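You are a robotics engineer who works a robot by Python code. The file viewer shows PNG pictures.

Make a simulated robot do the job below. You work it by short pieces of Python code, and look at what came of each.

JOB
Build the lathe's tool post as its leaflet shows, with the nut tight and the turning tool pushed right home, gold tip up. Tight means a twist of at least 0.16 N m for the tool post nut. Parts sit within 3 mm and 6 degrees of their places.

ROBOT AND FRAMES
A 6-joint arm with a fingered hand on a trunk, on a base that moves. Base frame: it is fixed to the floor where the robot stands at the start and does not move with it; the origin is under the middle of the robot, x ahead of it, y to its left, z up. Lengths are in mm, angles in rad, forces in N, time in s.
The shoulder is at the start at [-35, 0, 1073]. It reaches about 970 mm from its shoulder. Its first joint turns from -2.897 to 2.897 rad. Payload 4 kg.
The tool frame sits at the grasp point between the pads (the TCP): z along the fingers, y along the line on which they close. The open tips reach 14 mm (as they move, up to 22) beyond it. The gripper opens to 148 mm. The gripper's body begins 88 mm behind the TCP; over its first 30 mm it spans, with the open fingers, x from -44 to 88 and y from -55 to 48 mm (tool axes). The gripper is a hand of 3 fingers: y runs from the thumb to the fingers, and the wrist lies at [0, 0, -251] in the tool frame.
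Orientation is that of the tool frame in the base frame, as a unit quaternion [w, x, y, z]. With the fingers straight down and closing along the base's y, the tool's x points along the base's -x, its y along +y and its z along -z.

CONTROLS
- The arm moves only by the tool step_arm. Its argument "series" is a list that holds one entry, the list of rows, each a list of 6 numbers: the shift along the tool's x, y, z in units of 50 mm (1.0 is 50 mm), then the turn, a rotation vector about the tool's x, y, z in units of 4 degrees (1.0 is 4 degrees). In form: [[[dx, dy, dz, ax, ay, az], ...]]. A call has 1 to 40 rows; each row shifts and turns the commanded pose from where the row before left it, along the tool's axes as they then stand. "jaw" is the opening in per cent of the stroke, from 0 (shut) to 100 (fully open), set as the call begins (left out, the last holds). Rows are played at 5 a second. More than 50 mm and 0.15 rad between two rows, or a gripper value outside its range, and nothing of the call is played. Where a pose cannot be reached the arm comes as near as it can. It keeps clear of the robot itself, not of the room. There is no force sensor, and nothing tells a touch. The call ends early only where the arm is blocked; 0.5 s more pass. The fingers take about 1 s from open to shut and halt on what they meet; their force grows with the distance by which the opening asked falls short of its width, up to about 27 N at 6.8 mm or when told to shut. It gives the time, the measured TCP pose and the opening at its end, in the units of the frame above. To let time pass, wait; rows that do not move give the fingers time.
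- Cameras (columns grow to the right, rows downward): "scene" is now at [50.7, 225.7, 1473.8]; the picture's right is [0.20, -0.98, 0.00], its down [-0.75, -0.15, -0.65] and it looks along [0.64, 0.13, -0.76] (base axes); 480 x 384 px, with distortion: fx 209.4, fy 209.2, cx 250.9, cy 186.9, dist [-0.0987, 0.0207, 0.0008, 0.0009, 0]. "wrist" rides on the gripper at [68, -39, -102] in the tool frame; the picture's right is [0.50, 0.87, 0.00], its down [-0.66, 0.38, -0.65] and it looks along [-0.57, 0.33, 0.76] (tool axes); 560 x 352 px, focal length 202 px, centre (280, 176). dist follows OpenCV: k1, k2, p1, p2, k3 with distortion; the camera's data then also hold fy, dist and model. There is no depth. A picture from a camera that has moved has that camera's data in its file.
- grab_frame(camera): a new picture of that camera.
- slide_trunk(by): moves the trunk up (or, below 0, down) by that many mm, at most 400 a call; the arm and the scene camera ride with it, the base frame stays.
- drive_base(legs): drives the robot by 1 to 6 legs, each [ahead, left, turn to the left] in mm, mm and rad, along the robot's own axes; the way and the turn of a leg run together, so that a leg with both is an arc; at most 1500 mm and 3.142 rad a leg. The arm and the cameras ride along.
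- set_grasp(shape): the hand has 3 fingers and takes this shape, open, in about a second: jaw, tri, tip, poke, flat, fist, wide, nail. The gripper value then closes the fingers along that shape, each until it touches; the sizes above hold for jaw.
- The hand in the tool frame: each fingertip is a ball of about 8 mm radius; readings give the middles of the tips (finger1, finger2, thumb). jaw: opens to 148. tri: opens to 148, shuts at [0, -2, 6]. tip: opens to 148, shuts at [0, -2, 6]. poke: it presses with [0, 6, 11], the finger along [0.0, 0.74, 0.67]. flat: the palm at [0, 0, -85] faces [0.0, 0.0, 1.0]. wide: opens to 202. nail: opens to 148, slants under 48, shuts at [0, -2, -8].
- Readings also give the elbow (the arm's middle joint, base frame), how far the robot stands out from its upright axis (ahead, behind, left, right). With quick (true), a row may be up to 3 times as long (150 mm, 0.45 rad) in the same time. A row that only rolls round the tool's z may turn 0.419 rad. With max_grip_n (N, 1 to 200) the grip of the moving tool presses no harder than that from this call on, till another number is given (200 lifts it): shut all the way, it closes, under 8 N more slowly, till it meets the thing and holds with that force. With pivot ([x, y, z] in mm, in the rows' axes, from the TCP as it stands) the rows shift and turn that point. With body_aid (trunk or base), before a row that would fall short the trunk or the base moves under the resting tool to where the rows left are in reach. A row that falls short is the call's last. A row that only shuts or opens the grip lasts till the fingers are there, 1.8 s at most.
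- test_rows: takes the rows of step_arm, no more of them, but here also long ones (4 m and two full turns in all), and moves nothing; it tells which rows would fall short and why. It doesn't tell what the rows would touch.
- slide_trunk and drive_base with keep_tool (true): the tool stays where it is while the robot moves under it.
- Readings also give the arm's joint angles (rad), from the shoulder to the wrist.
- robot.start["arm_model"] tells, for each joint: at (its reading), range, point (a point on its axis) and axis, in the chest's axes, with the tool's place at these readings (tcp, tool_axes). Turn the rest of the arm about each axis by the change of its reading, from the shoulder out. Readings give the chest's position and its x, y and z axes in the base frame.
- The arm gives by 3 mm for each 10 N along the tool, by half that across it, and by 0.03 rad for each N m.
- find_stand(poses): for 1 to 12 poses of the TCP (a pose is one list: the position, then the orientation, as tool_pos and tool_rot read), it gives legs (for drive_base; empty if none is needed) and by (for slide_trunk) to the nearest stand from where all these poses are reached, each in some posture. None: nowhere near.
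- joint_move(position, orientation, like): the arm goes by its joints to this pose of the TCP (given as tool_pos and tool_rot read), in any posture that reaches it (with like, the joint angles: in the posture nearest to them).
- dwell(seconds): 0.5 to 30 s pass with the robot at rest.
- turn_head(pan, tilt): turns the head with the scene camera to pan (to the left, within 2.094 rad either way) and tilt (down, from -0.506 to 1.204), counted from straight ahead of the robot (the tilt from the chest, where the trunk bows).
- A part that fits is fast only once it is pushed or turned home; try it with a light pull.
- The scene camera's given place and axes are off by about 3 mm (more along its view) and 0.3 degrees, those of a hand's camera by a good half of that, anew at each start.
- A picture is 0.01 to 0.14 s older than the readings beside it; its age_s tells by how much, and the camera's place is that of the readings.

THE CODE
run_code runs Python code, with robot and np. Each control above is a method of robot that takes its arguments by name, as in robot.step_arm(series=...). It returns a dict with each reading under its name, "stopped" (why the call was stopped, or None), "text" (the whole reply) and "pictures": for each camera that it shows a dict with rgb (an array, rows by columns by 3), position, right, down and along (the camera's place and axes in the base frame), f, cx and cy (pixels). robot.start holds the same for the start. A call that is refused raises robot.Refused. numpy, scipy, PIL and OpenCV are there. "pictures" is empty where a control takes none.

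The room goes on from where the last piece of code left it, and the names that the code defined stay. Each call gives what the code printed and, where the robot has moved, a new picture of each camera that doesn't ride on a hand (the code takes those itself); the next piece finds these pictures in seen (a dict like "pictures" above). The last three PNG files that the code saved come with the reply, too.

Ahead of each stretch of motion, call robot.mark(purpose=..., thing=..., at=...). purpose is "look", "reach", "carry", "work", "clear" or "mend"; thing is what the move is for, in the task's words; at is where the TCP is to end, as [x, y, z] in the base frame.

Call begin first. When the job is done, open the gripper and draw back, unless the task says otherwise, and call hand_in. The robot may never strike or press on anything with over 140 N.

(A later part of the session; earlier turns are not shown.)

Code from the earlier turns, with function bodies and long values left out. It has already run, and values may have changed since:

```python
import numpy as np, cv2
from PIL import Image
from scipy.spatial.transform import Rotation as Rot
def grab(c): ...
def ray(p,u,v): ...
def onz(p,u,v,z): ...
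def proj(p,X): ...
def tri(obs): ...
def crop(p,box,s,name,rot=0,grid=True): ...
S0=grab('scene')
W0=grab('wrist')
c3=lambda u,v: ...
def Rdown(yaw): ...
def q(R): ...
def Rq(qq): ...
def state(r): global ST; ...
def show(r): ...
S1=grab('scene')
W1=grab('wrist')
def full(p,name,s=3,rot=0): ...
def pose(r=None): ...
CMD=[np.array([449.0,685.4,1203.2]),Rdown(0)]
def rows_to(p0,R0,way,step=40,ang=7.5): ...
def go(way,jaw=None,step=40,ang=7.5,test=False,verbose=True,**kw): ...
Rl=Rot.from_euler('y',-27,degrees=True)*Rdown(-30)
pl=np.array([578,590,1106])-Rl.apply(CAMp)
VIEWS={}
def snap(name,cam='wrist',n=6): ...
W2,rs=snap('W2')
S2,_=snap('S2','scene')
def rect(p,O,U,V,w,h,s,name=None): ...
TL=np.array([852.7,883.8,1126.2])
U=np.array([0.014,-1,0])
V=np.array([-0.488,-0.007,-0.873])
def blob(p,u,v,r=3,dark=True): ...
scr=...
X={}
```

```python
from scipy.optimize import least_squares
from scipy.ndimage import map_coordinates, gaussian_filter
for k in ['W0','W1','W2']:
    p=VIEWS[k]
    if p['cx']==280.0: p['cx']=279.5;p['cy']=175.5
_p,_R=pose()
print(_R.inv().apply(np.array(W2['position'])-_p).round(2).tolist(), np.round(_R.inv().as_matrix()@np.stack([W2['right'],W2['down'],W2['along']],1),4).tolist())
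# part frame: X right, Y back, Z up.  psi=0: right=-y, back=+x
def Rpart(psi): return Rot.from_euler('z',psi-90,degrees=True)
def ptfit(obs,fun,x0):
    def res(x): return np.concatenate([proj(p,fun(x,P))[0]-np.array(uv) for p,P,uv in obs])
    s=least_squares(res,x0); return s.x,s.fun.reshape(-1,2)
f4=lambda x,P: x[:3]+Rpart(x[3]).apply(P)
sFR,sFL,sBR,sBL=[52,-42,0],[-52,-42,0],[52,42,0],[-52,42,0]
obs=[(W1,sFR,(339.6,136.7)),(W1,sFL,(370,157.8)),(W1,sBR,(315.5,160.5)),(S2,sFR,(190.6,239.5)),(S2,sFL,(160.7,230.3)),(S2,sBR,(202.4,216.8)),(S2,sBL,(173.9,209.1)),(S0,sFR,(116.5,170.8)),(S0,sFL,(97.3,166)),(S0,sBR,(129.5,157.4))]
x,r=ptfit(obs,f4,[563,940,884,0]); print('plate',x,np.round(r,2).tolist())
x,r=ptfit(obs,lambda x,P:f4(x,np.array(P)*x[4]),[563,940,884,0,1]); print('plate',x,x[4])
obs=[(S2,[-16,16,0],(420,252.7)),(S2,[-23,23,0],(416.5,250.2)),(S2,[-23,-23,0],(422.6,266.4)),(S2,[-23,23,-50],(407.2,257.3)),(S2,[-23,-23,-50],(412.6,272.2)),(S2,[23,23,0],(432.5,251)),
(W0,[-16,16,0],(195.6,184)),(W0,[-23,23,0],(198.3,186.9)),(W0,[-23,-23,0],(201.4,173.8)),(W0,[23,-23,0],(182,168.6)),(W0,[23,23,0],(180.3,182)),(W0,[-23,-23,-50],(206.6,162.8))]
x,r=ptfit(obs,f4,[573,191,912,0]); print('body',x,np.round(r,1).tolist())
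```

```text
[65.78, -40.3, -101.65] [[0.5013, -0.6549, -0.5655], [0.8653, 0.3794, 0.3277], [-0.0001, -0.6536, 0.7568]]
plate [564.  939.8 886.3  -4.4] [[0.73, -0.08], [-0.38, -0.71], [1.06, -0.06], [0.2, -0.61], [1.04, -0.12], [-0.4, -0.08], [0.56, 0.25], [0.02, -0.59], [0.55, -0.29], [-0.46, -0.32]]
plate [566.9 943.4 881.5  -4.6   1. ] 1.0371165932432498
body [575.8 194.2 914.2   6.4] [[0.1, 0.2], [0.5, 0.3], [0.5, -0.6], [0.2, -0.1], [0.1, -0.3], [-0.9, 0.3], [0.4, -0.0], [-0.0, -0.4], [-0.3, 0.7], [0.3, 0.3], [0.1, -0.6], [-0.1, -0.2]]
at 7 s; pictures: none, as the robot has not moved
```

```python
r=state(robot.dwell(seconds=0.5)); show(r)
p=grab('wrist'); _p,_R=pose()
print(p['position'],p['right'].tolist(),_R.inv().apply(np.array(p['position'])-_p).round(2).tolist(), np.round(_R.inv().as_matrix()@np.stack([p['right'],p['down'],p['along']],1),4).tolist())
print(CMD[0],q(CMD[1]),W2['position'],W2['right'].tolist())
a=cv2.cvtColor(W2['rgb'],cv2.COLOR_RGB2GRAY).astype(np.float32);b=cv2.cvtColor(p['rgb'],cv2.COLOR_RGB2GRAY).astype(np.float32)
print(cv2.phaseCorrelate(a[10:200,170:380],b[10:200,170:380]))
```

```text
t 7.2 stopped None pos [692.0, 590.4, 1052.5] rot [0.225, 0.251, 0.94, 0.061] w 147.6
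  tips [[71.5, 40.7, 6.5], [-70.9, 40.8, 6.3], [-0.2, -82.2, 5.7]] j [-0.435, 0.056, 0.0, 1.932, -0.456, 0.609, -0.309] chest [156.2, 427.2, 1078.7] base [218.0, 426.9, -0.001] out [559.0, 302.0, 341.0, 260.0]
[ 577.   588.7 1108. ] [0.0008, 1.0, -0.0009] [66.29, -39.91, -101.59] [[0.4986, -0.6545, -0.5684], [0.8668, 0.3786, 0.3245], [0.0029, -0.6545, 0.7561]]
[ 693.6  589.2 1050.5] [0.22549090597586763, 0.2516678542837408, 0.9392372188187613, 0.060420106156795945] [ 576.8  588.6 1108.2] [0.0014, 1.0, -0.0005]
((-0.12547103178657437, -0.465137700939394), 0.9729933238323824)
at 7 s; pictures: scene
```

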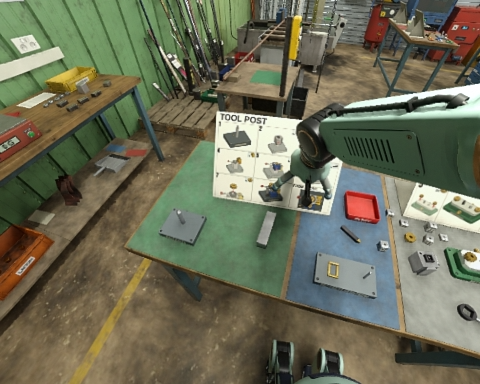

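```python
def snap(name,cam='wrist',n=4):
    rs=[robot.grab_frame(camera=cam) for i in range(n)]
    p=dict(rs[-1]['pictures'][cam])
    ims=[r['pictures'][cam]['rgb'] for r in rs]
    p['rgb']=np.clip(np.mean([i.astype(float) for i in ims],0)+.5,0,255).astype(np.uint8)
    p['dark']=ims[int(np.argmin([i.mean() for i in ims]))]
    if cam=='wrist': p['cx']=279.5;p['cy']=175.5
    p['tp'],p['tR']=pose(); p['tips']=np.array(ST['fingertips']); p['cmd']=(CMD[0].copy(),CMD[1]); p['j']=ST['joint angles']
    VIEWS[name]=p
    return p
def camtool(p): return p['tR'].inv().apply(np.array(p['position'])-p['tp'])
Rb=Rdown(-38.6)
robot.mark(purpose='reach',thing='tool post body',at=[572.8,190.4,914])
go([([610,330,1020],Rb)],jaw=62)
W3=snap('W3')
go([([572.8,190.4,975],Rb)])
W4=snap('W4'); S4=snap('S4','scene')
print(camtool(W3),camtool(W4),ST['fingertips'])
for p in (W3,W4): print(p['cmd'][1].inv().apply(p['position']-p['cmd'][0]))
full(W3,'a.png');full(W4,'b.png')
```

```text
t 9.0 pos [ 608.6  329.1 1021.1] err [-1.4 -0.9  1.1] rot err deg [0.18, -0.18, 0.06] w 90.9 j [0.248, 0.066, 0.0, 1.918, 0.056, 0.991, -1.173]
t 10.2 pos [570.8 189.8 975.3] err [-2.  -0.6  0.3] rot err deg [0.18, -0.18, 0.06] w 91.2 j [0.59, 0.19, 0.0, 1.918, 0.127, 0.895, -1.56]
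[  68.5  -39.5 -101.6] [  67.6  -38.8 -102.2] [[45.4, 26.7, 5.9], [-46.2, 26.8, 6.0], [0.0, -54.1, 6.1]]
[  69.1  -41.6 -102.5]
[  68.9  -41.  -102.3]
at 10 s; pictures: scene, a.png, b.png
```

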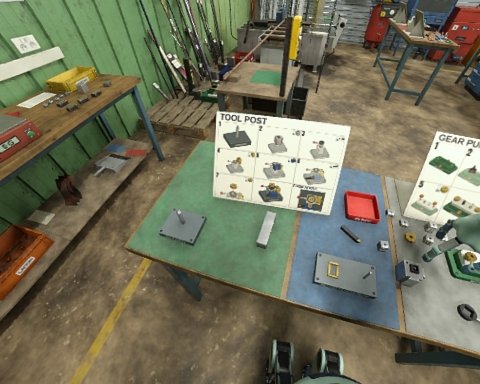

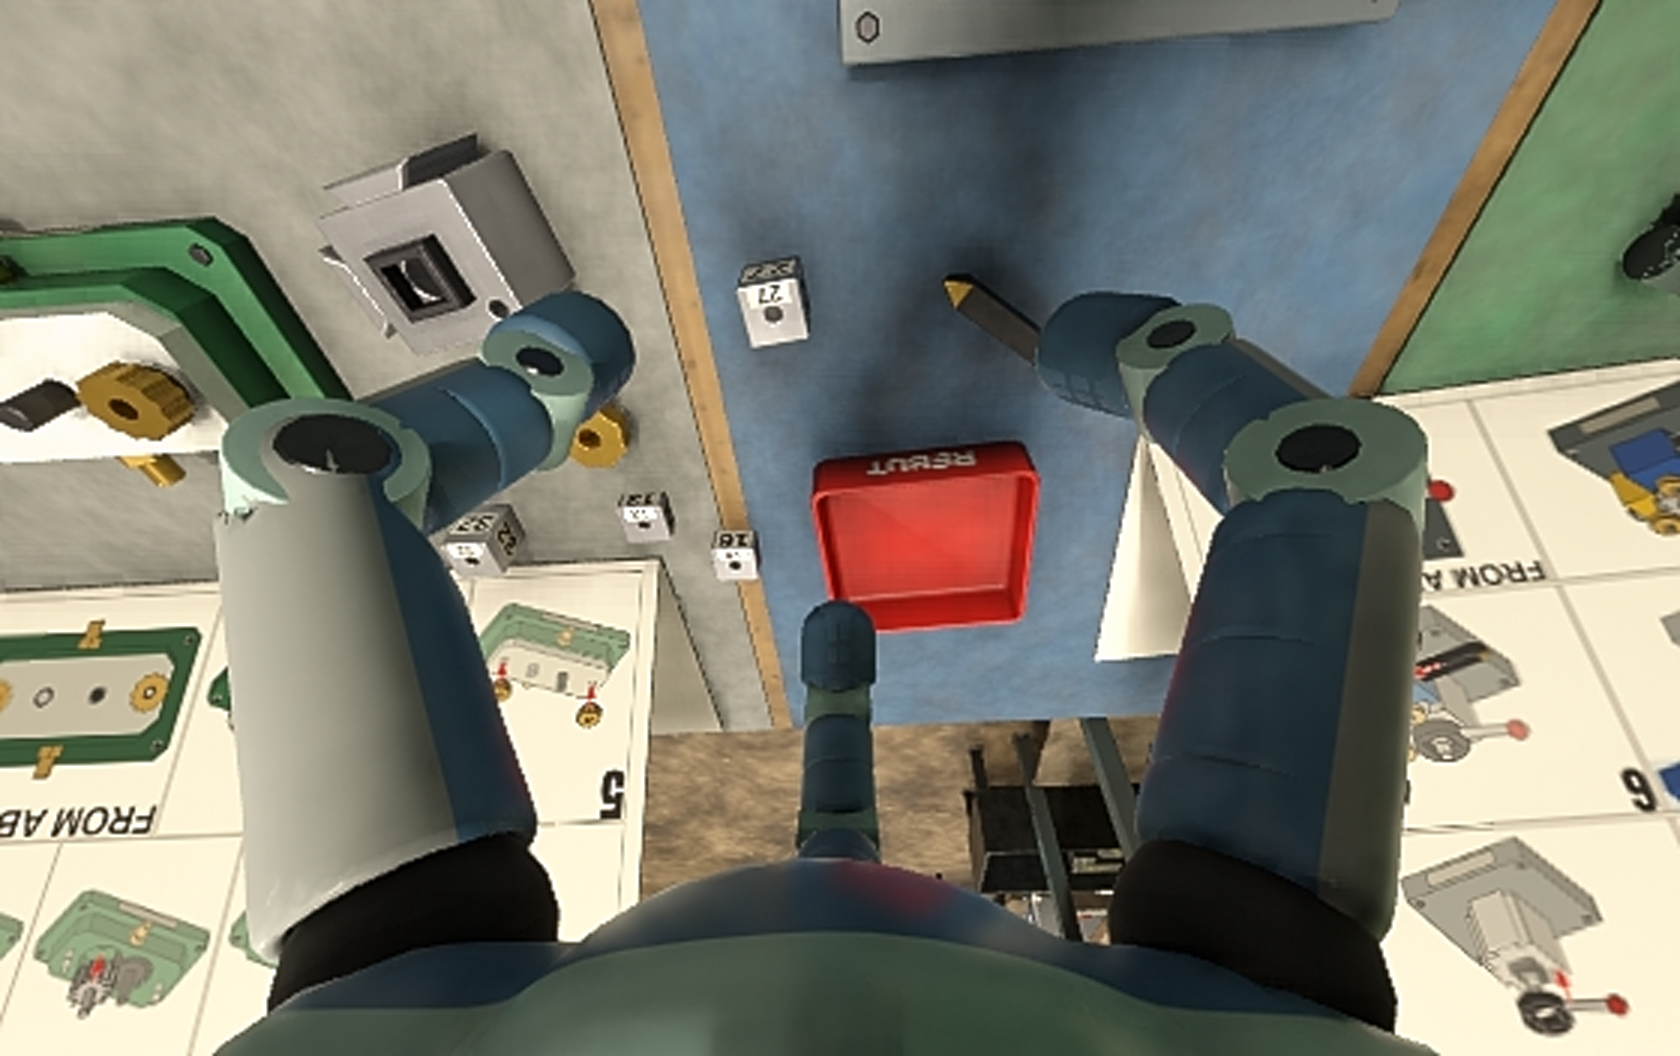

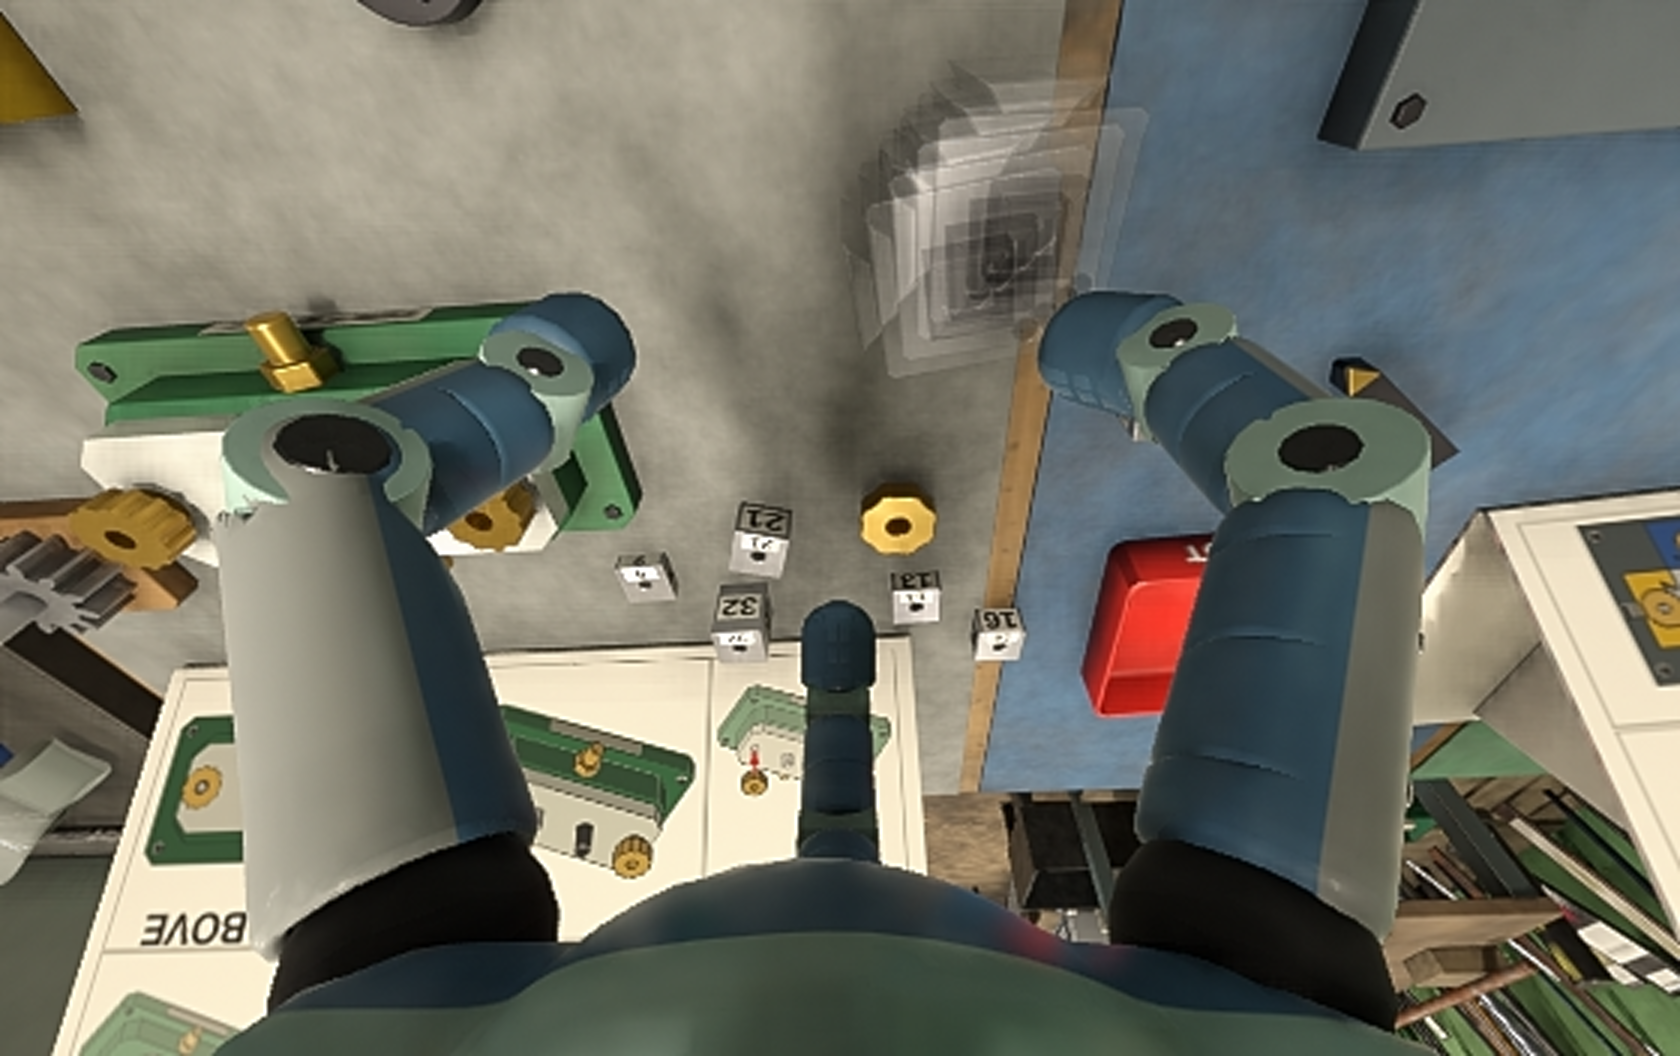

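```python
a=grab('wrist'); b=grab('wrist'); s=grab('scene')
print(np.abs(a['rgb'].astype(float)/a['rgb'].mean()-b['rgb']/b['rgb'].mean()).max())
full(a,'a.png');full(b,'b.png');crop(s,(335,205,480,330),9,'c.png')
```

```text
0.08205035629357527
at 10 s; pictures: a.png, b.png, c.png
```

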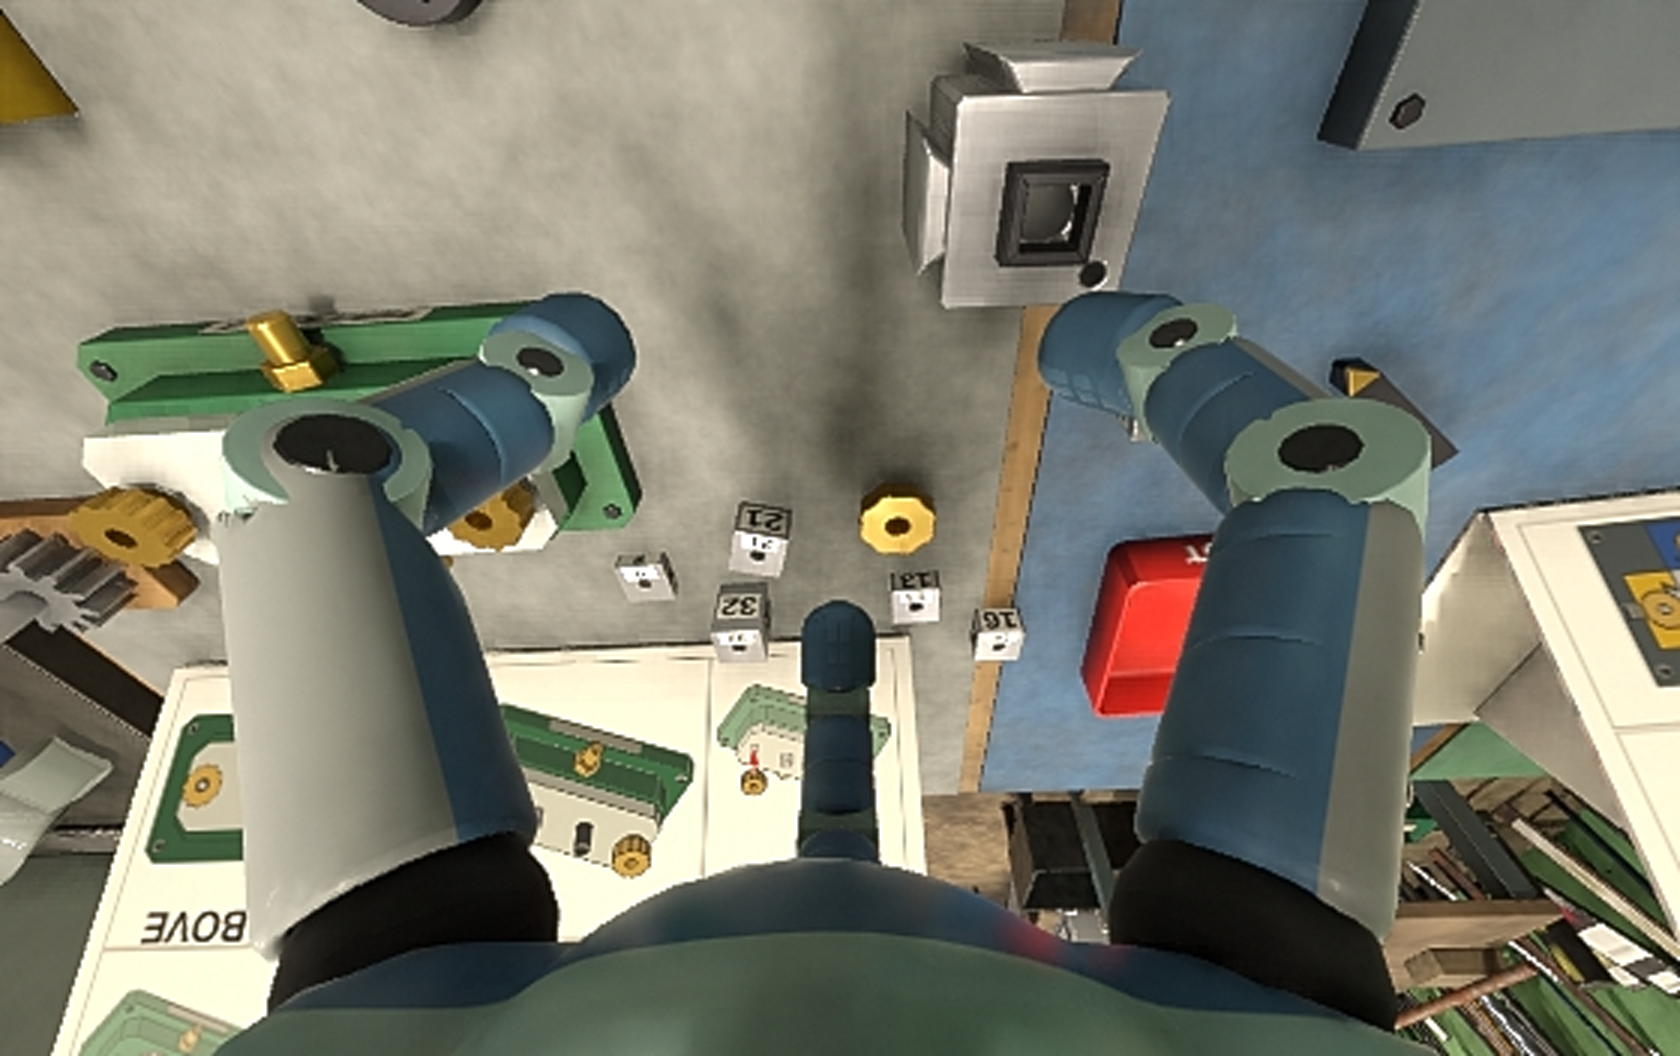

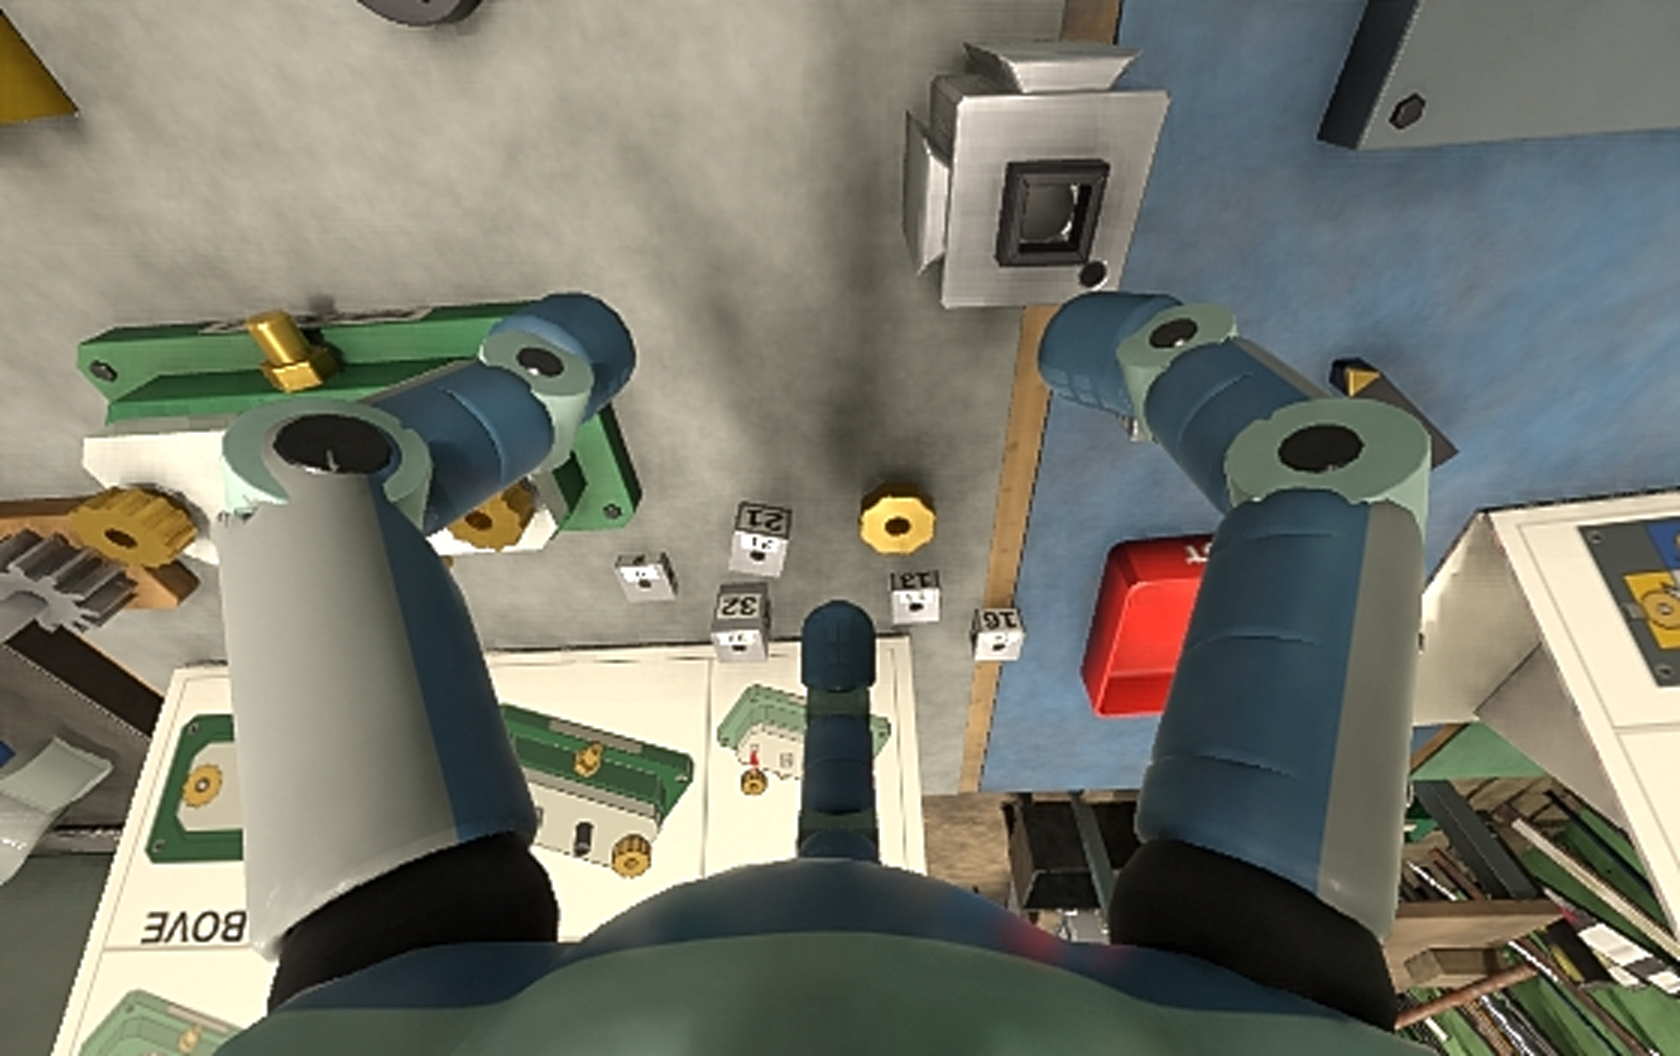

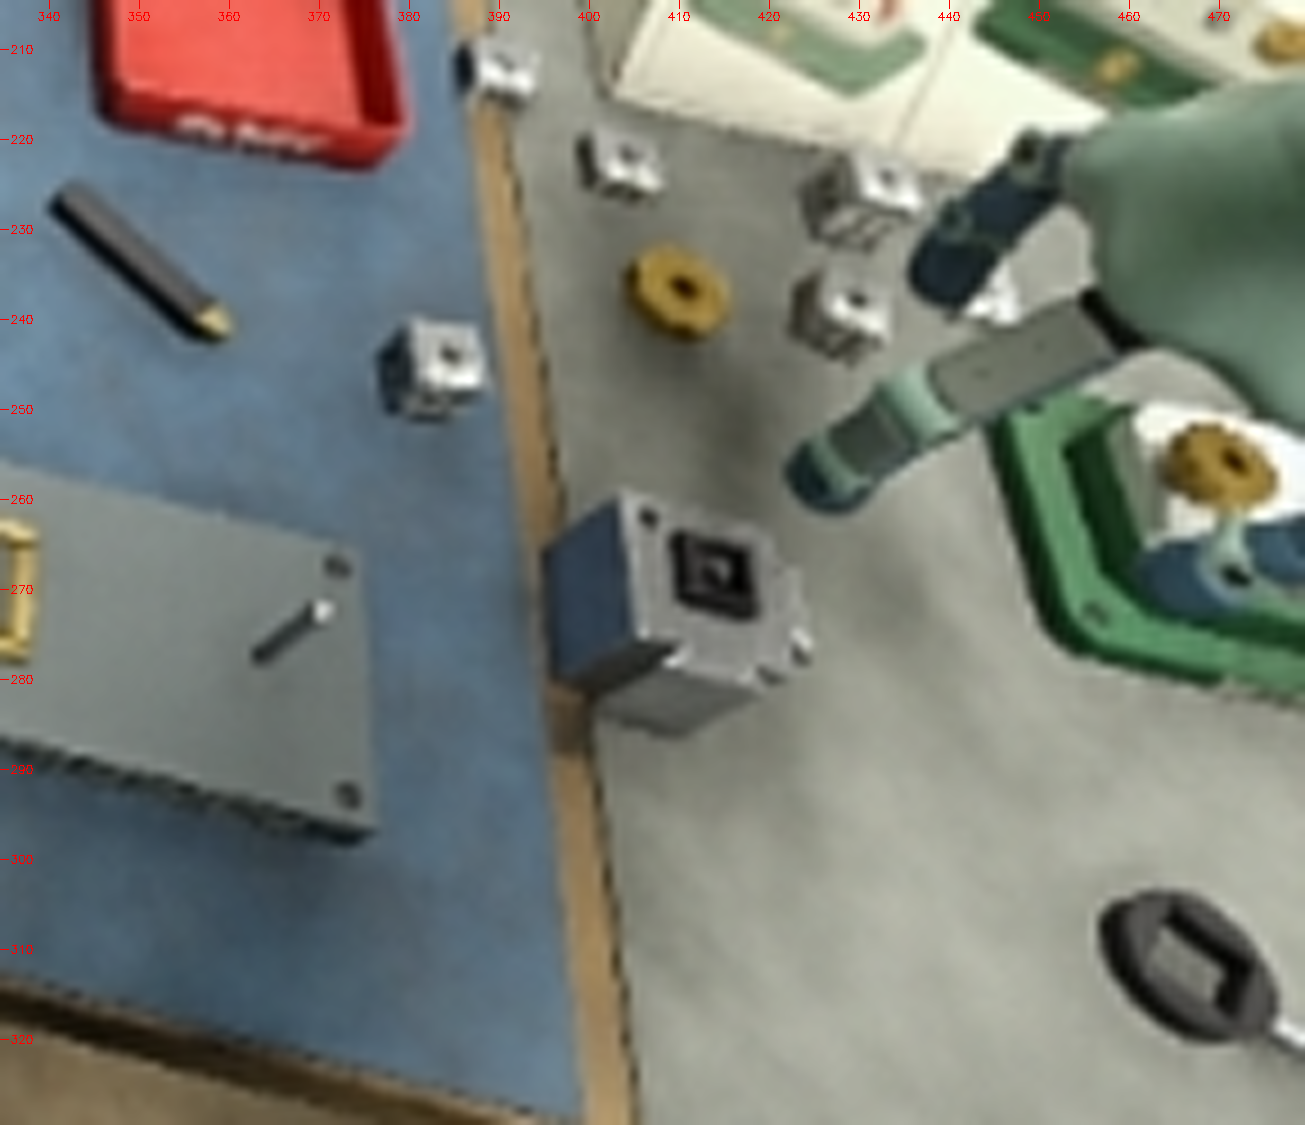

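```python
W4=snap('W4'); S4=snap('S4','scene')
crop(W4,(292,5,400,112),11,'a.png')
crop(W3,(95,35,205,125),11,'b.png')
def top(p,c,z,half,s,name=None,psi=0):
    R=Rpart(psi); U=R.apply([1,0,0]); V=R.apply([0,-1,0])
    im=rect(p,np.array([c[0],c[1],z])-U*half-V*half,U,V,2*half,2*half,s).copy()
    for t in range(-int(half)//10*10,int(half)+1,10):
        k=int((t+half)*s)
        cv2.line(im,(k,0),(k,10),(255,0,0),1);cv2.putText(im,str(t),(k-10,22),0,.4,(255,0,0),1)
        cv2.line(im,(0,k),(10,k),(255,0,0),1);cv2.putText(im,str(-t),(12,k+4),0,.4,(255,0,0),1)
    if name: Image.fromarray(im).save(name)
    return im
c=onz(W4,349,68,914);print(c)
top(W4,c,914,45,12,'c.png',psi=-8)
```

```text
[538.5 246.6 914. ]
at 10 s; pictures: a.png, b.png, c.png
```

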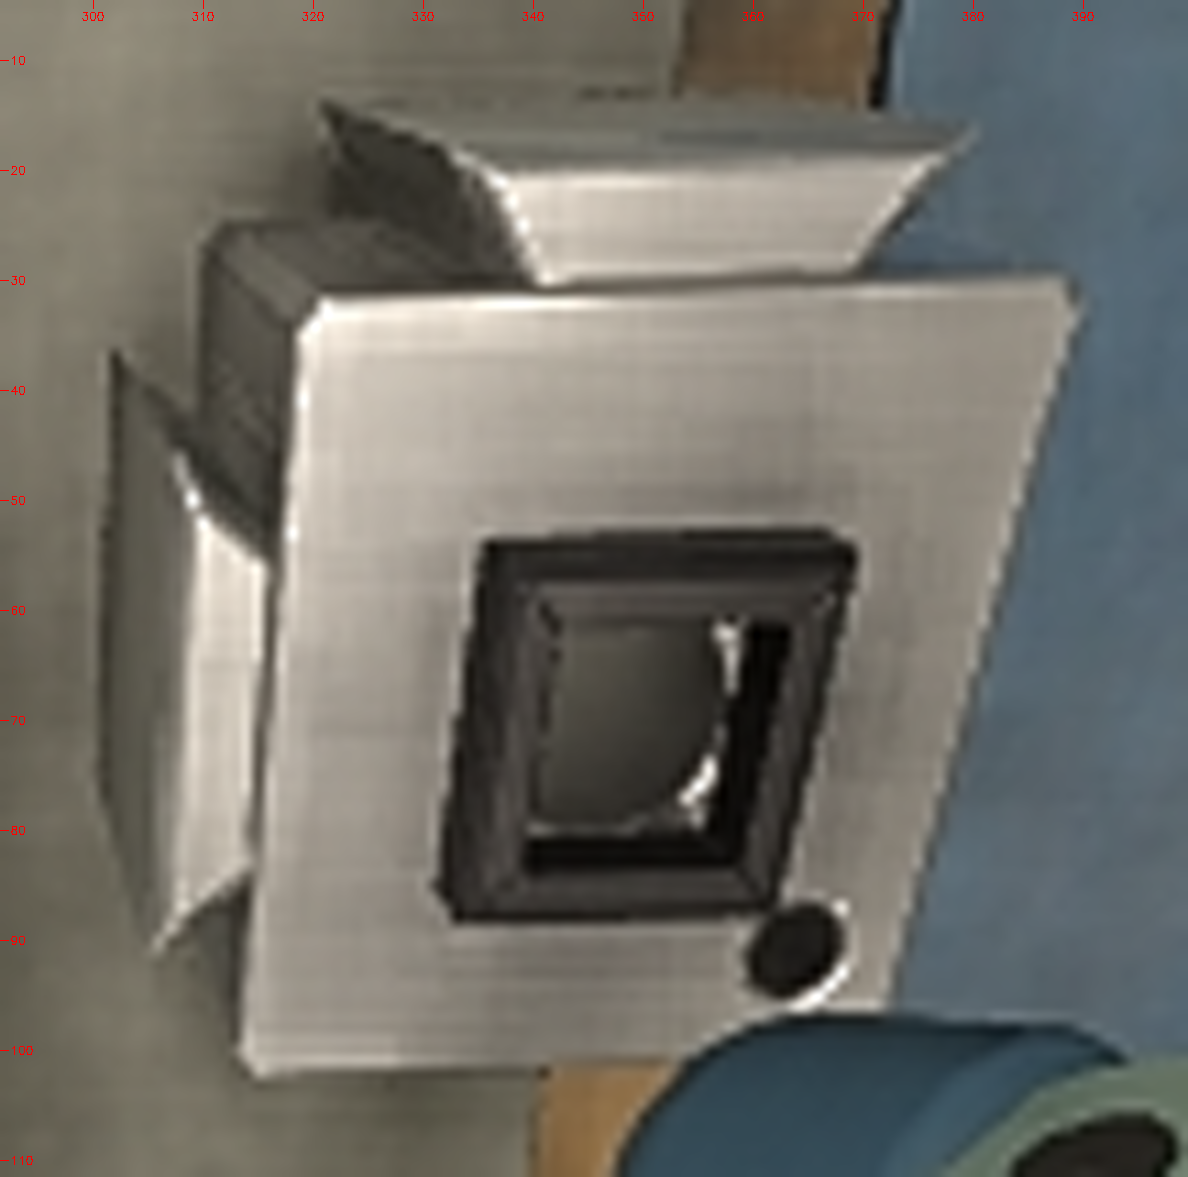

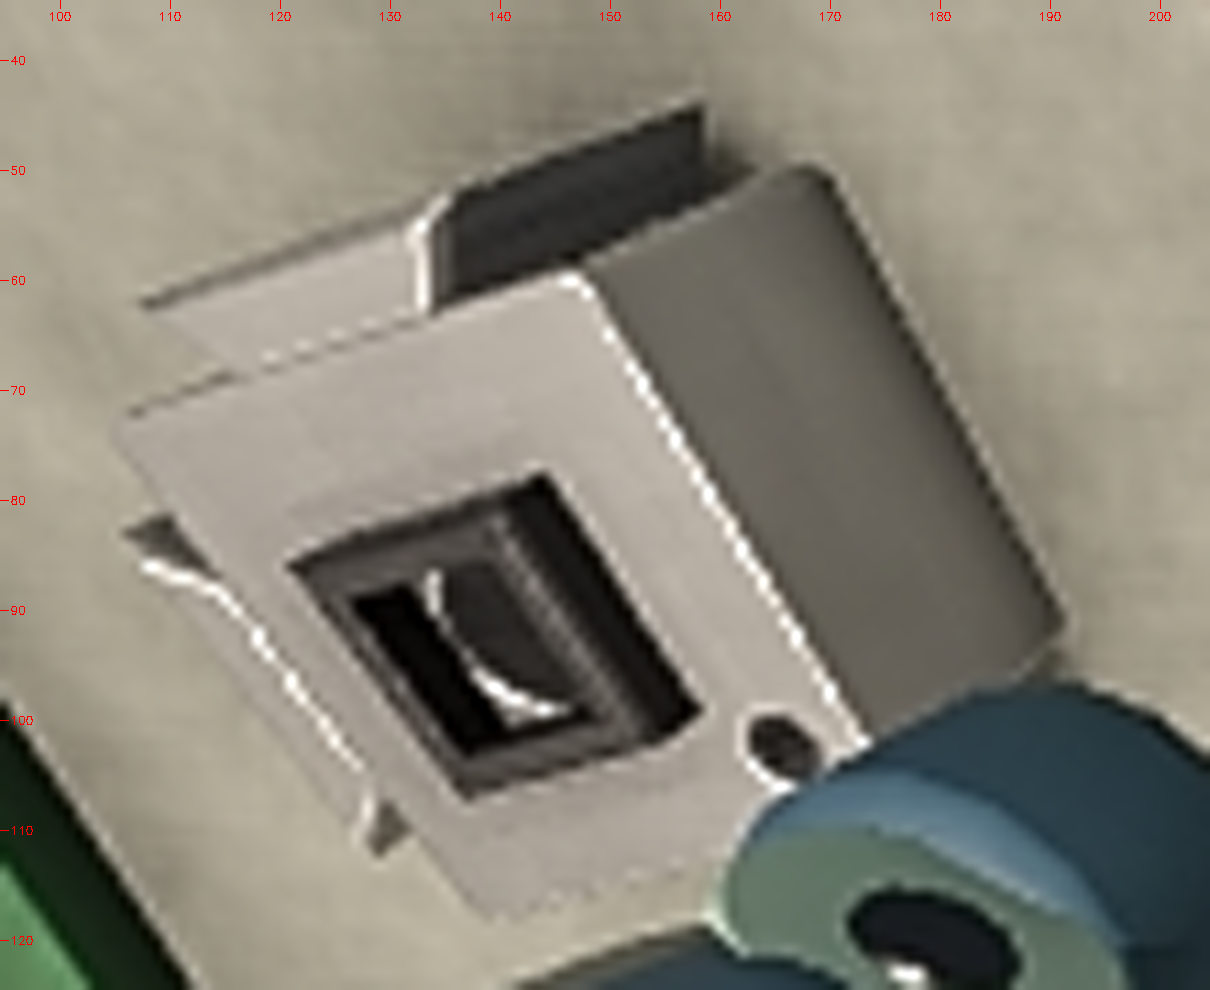

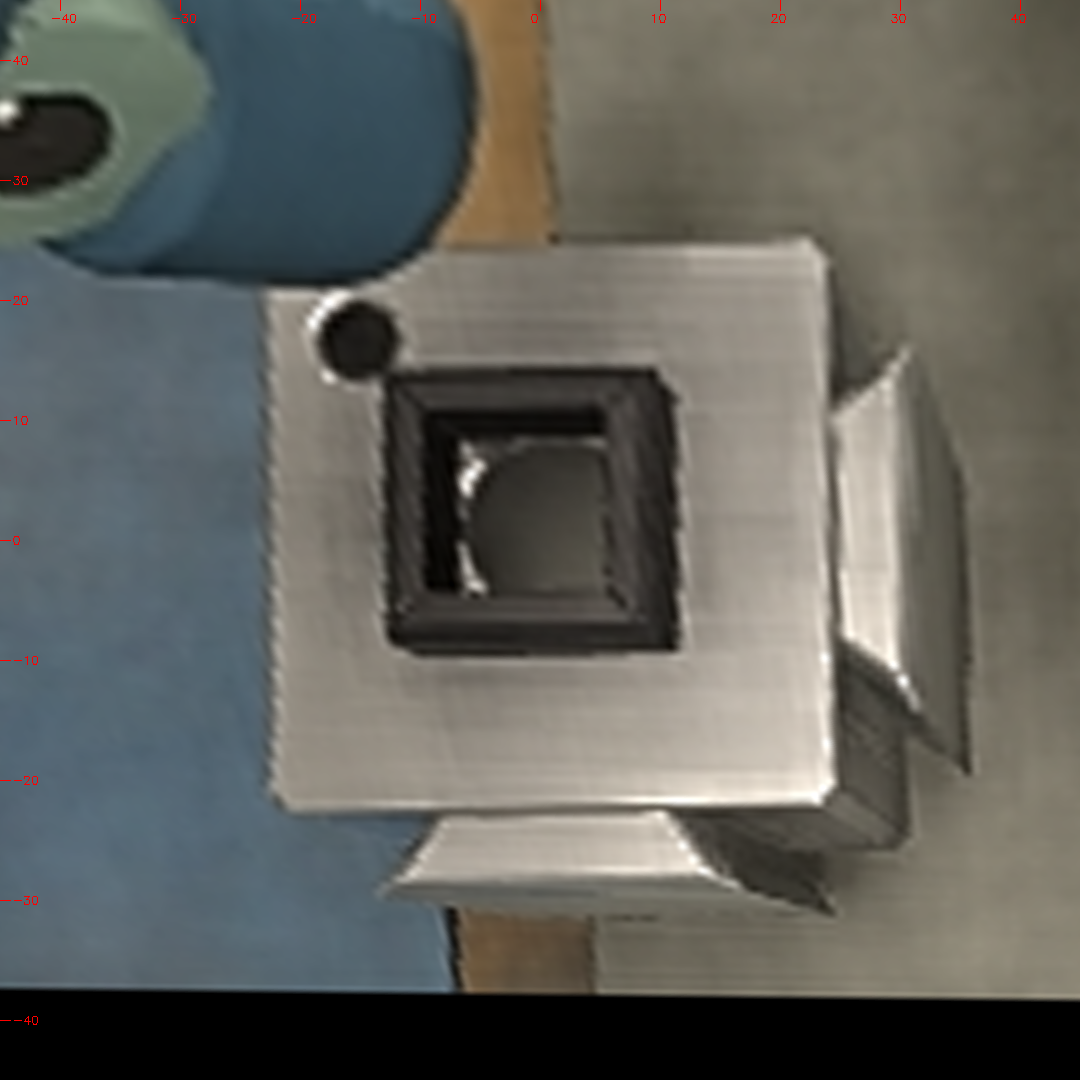

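```python
from scipy.spatial import ConvexHull
def camR(p): return np.stack([p['right'],p['down'],p['along']],1)
def prism(poly,z0,z1): return np.array([[x,y,z] for z in (z0,z1) for x,y in poly],float)
def boxv(x0,x1,y0,y1,z0,z1): return prism([(x0,y0),(x1,y0),(x1,y1),(x0,y1)],z0,z1)
def circ(c,r,z,n=24): 
    a=np.arange(n+1)*2*np.pi/n; return np.stack([c[0]+r*np.cos(a),c[1]+r*np.sin(a),np.full(n+1,z)],1)
def cylv(c,r,z0,z1,n=16): return np.vstack([circ(c,r,z0,n)[:-1],circ(c,r,z1,n)[:-1]])
def poly_e(P): P=np.array(P,float); return [(P[i],P[i+1]) for i in range(len(P)-1)]
def occluded(o,X,solids,eps=0.6):
    d=X-o; L=np.linalg.norm(d,axis=1); occ=np.zeros(len(X),bool)
    for V in solids:
        E=ConvexHull(V).equations.copy(); E[:,3]+=0.12
        den=d@E[:,:3].T; num=-(E[:,:3]@o+E[:,3])
        with np.errstate(divide='ignore',invalid='ignore'): t=num/den
        t0=np.where(den<0,t,-np.inf).max(1); t1=np.where(den>0,t,np.inf).min(1)
        occ|=(t0<t1)&(t0<1-eps/L)&(t1>0)
    return occ
# nominal mount
MP=np.array([67.9,-39.2,-101.8]); MR=Rot.from_matrix(np.array([[0.5,-0.6553,-0.5662],[0.866,0.3783,0.3269],[0,-0.6538,0.7567]])).as_matrix()
def toolof(p):
    R=camR(p)@MR.T; return np.array(p['position'])-R@MP, Rot.from_matrix(R)
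def finger_pt(u,v,lat,ang=30):
    d=MR@np.array([(u-279.5)/202.2,(v-175.5)/202.2,1]); e=np.array([np.cos(np.radians(ang)),np.sin(np.radians(ang)),0]); l=np.array([e[1],-e[0],0])
    t=(lat-MP@l)/(d@l); P=MP+t*d; return P@e,P[2]
print('mid',finger_pt(441,149,10),'distal open',finger_pt(427,97,8),'distal 62',finger_pt(391,110,8))
def finger_caps(p):
    caps=[]
    for t in p['tips']:
        r=np.hypot(t[0],t[1]); e=np.array([t[0]/r,t[1]/r,0]); ez=np.array([0,0,1.])
        caps+= [(t,e*(r+(72-r)*0.45+2)+ez*-12,12),(e*(r+(72-r)*0.45+2)+ez*-12,e*66+ez*-38,12),(e*66+ez*-38,e*38+ez*-88,14)]
    return caps
def fmask(p):
    if 'fm' in p: return p['fm']
    m=np.zeros(p['rgb'].shape[:2],np.uint8)
    if 'dist' not in p:
        m[283:,:]=1
        if 'tips' in p:
          for a,b,r in finger_caps(p):
            for s in np.linspace(0,1,8):
                c=MR.T@(a+(b-a)*s-MP); dd=np.random.RandomState(0).randn(300,3); dd=c+r*dd/np.linalg.norm(dd,axis=1)[:,None]
                uv=np.stack([279.5+202.2*dd[:,0]/dd[:,2],175.5+202.2*dd[:,1]/dd[:,2]],1)
                cv2.fillConvexPoly(m,cv2.convexHull(uv.astype(np.int32)),1)
    p['fm']=m; return m
for k in ['W0','W1']: VIEWS[k]['tips']=np.array(robot.start['fingertips'])
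def samples(edges,ns):
    P=[];T=[]
    for (a,b),n in zip(edges,ns):
        s=(np.arange(n)+.5)/n; P.append(a+(b-a)*s[:,None]); T.append(np.tile((b-a)/np.linalg.norm(b-a),(n,1)))
    return np.vstack(P),np.vstack(T)
def find_edges(p,uv,nrm,rng,minG):
    if 'sm' not in p: p['sm']=gaussian_filter(p['rgb'].astype(float),(0.55,0.55,0))
    s=np.arange(-rng-0.5,rng+0.51,0.125); tg=np.stack([-nrm[:,1],nrm[:,0]],1)
    prof=0
    for o in (-0.8,0,0.8):
        Q=uv[:,None,:]+s[None,:,None]*nrm[:,None,:]+o*tg[:,None,:]
        prof=prof+np.stack([map_coordinates(p['sm'][...,c],[Q[...,1],Q[...,0]],order=1,mode='nearest') for c in range(3)],2)/3
    g=np.linalg.norm(prof[:,8:]-prof[:,:-8],axis=2)/1.732; s2=s[4:-4]
    g=gaussian_filter(g,(0,2.5),mode='nearest')
    k=np.argmax(g*np.exp(-0.5*(s2/(1.5*rng))**2),1); G=g[np.arange(len(k)),k]
    # climb to the local peak
    for _ in range(8):
        kk=np.clip(k,1,len(s2)-2); l=g[np.arange(len(k)),kk-1];c=g[np.arange(len(k)),kk];r=g[np.arange(len(k)),kk+1]
        k=np.where((r>c)&(r>=l),kk+1,np.where(l>c,kk-1,kk))
    ok=(G>minG)&(k>0)&(k<len(s2)-1)
    return s2[k],ok,G
def efit(views,model,x0,free,prior=None,rngs=(4,2.5,1.5,1.2),minG=7,verbose=True,sp=1.5):
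    # model(x,view)->(edges,solids) in the world; x is a dict
    x=dict(x0)
    for rng in rngs:
        data=[]
        for p in views:
            E,S=model(x,p)
            ns=[max(1,int(np.linalg.norm(np.diff(proj(p,[a,b]),axis=0))/sp)) for a,b in E]
            P,T=samples(E,ns); uv=proj(p,P); t=proj(p,P+T*0.05)-uv; t/=np.linalg.norm(t,axis=1)[:,None]; n=np.stack([-t[:,1],t[:,0]],1)
            h,w=p['rgb'].shape[:2]
            ok=(uv[:,0]>2)&(uv[:,0]<w-3)&(uv[:,1]>2)&(uv[:,1]<h-3)&~occluded(np.array(p['position'],float),P,S)
            ui=np.clip(np.round(uv).astype(int),0,[w-1,h-1]); ok&=fmask(p)[ui[:,1],ui[:,0]]==0
            d,ok2,G=find_edges(p,uv,n,rng,minG); vis=ok.copy(); ok&=ok2
            data.append((p,ns,ok,(uv+d[:,None]*n)[ok],n[ok],np.sqrt(np.clip(G[ok]/25,0,1)),vis))
        def res(v):
            y=dict(x); y.update(zip(free,v)); out=[]
            for p,ns,ok,tg,n,w,_ in data:
                P,_T=samples(model(y,p)[0],ns); out.append(w*((proj(p,P[ok])-tg)*n).sum(1))
            if prior: out.append(np.array([0.3*(y[k]-m)/s for k,(m,s) in prior.items()]))
            return np.concatenate(out)
        s=least_squares(res,[x[k] for k in free],loss='soft_l1' if rng>2 else 'cauchy',f_scale=0.35,diff_step=None,x_scale=1.0)
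        x.update(zip(free,[float(v) for v in s.x]))
    sd=np.sqrt(np.diag(np.linalg.pinv(s.jac.T@s.jac)))*0.35*1.7
    if verbose: print(' '.join(f'{k}={x[k]:.2f}({e:.2f})' for k,e in zip(free,sd)),'| n',[int(d[2].sum()) for d in data],'mad %.2f'%np.median(np.abs(s.fun)))
    return x
def overlay(p,ES,name,s=None,box=None,pad=10,allE=False):
    E,S=ES; ns=[max(1,int(np.linalg.norm(np.diff(proj(p,[a,b]),axis=0))/0.9)) for a,b in E]
    P,T=samples(E,ns); uv=proj(p,P); occ=occluded(np.array(p['position'],float),P,S); h,w=p['rgb'].shape[:2]
    if box is None: box=(max(0,int(uv[:,0].min())-pad),max(0,int(uv[:,1].min())-pad),min(w,int(uv[:,0].max())+pad),min(h,int(uv[:,1].max())+pad))
    u0,v0,u1,v1=box; s=s or max(2,int(1100/max(u1-u0,v1-v0)))
    crop(p,box,s,name); im=np.array(Image.open(name))
    for (u,v),o in zip(uv,occ):
        if not o or allE: cv2.circle(im,(int((u-u0+.5)*s),int((v-v0+.5)*s)),1,(255,0,255) if not o else (0,255,255),-1)
    Image.fromarray(im).save(name)
def place(x,pre=''):
    R=Rot.from_rotvec(np.radians([x.get(pre+'rx',0),x.get(pre+'ry',0),0]))*Rpart(x[pre+'psi']); return R.as_matrix(),np.array([x[pre+'x'],x[pre+'y'],x[pre+'z']])
def toworld(ES,R,t): return [(R@a+t,R@b+t) for a,b in ES[0]],[V@R.T+t for V in ES[1]]
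def rotz(P,a): return Rot.from_euler('z',a,degrees=True).apply(P)
def body_local(d):
    # origin: middle of the top face
    a,H,c,b,bh,bi=d['a'],d['H'],d['c'],d['b'],d['bh'],d['bi']; D,w1,w0,dz=d['D'],d['w1'],d['w0'],d['dz']
    E=[];S=[]
    octa=[(a,-a+c),(a,a-c),(a-c,a),(-a+c,a),(-a,a-c),(-a,-a+c),(-a+c,-a),(a-c,-a)]
    S.append(prism(octa,-H,0)); S.append(boxv(-b,b,-b,b,0,bh))
    for k in range(4):
        L=[([a,-a+2*c,0],[a,a-2*c,0]),([a,-a+2*c,-H],[a,a-2*c,-H]),([b,-b,0],[b,b,0]),([b,-b+1,bh],[b,b-1,bh]),([bi,-bi,bh],[bi,bi,bh])]
        E+=[tuple(rotz(np.array(l,float),90*k)) for l in L]
    E+=poly_e(circ((-d['ph'],d['ph']),d['pr'],0,12))
    for k in (0,-90):
        S.append(rotz(prism([(a,-w0),(a+D,-w1),(a+D,w1),(a,w0)],-H,-dz),k))
        L=[([a+D,-w1,-H],[a+D,-w1,-dz]),([a+D,w1,-H],[a+D,w1,-dz]),([a+D,-w1,-H],[a+D,w1,-H]),([a+D,-w1,-H],[a,-w0,-H]),([a+D,w1,-H],[a,w0,-H])]
        E+=[tuple(rotz(np.array(l,float),k)) for l in L]
    return E,S
BD=dict(a=23,H=50,c=1.5,b=10.5,bh=6,bi=7.3,D=8,w1=16,w0=10.5,dz=5,ph=16,pr=3.4)
def m_body2(x,p):
    pre='o' if (p is W3 or p is S2 or p is W0) else ''
    y=dict(x); y['oz']=x['z']
    return toworld(body_local(x),*place(y,pre))
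x0=dict(BD,x=539.2,y=245.8,z=915,psi=-7.3,ox=575.8,oy=194.2,opsi=6.4)
x=efit([W3,W4],m_body2,x0,['x','y','psi','ox','oy','opsi','z'])
x=efit([W3,W4],m_body2,x,['x','y','psi','ox','oy','opsi','z','H','b','bh','bi','D','w1','w0','ph','pr'],rngs=(3,2,1.5,1.2))
overlay(W4,m_body2(x,W4),'a.png');overlay(W3,m_body2(x,W3),'b.png')
im=W4['rgb'].copy(); im[fmask(W4)>0]//=2; Image.fromarray(im).resize((1120,704)).save('c.png')
```

```text
mid (np.float64(66.4776812393087), np.float64(-46.35901736614508)) distal open (np.float64(79.19807804729436), np.float64(-12.335639356833212)) distal 62 (np.float64(65.19473213898095), np.float64(-9.671582906461254))
x=538.89(0.08) y=245.17(0.11) psi=-7.20(0.18) ox=578.01(0.09) oy=197.19(0.22) opsi=5.69(0.29) z=915.71(0.31) | n [190, 245] mad 0.17
x=538.77(0.09) y=245.03(0.11) psi=-7.30(0.15) ox=577.17(0.11) oy=197.67(0.27) opsi=6.52(0.30) z=916.07(0.33) H=49.08(0.48) b=10.35(0.07) bh=8.86(0.24) bi=7.16(0.08) D=6.91(0.10) w1=15.23(0.29) w0=10.23(0.66) ph=15.58(0.18) pr=3.34(0.15) | n [246, 368] mad 0.16
at 10 s; pictures: a.png, b.png, c.png
```

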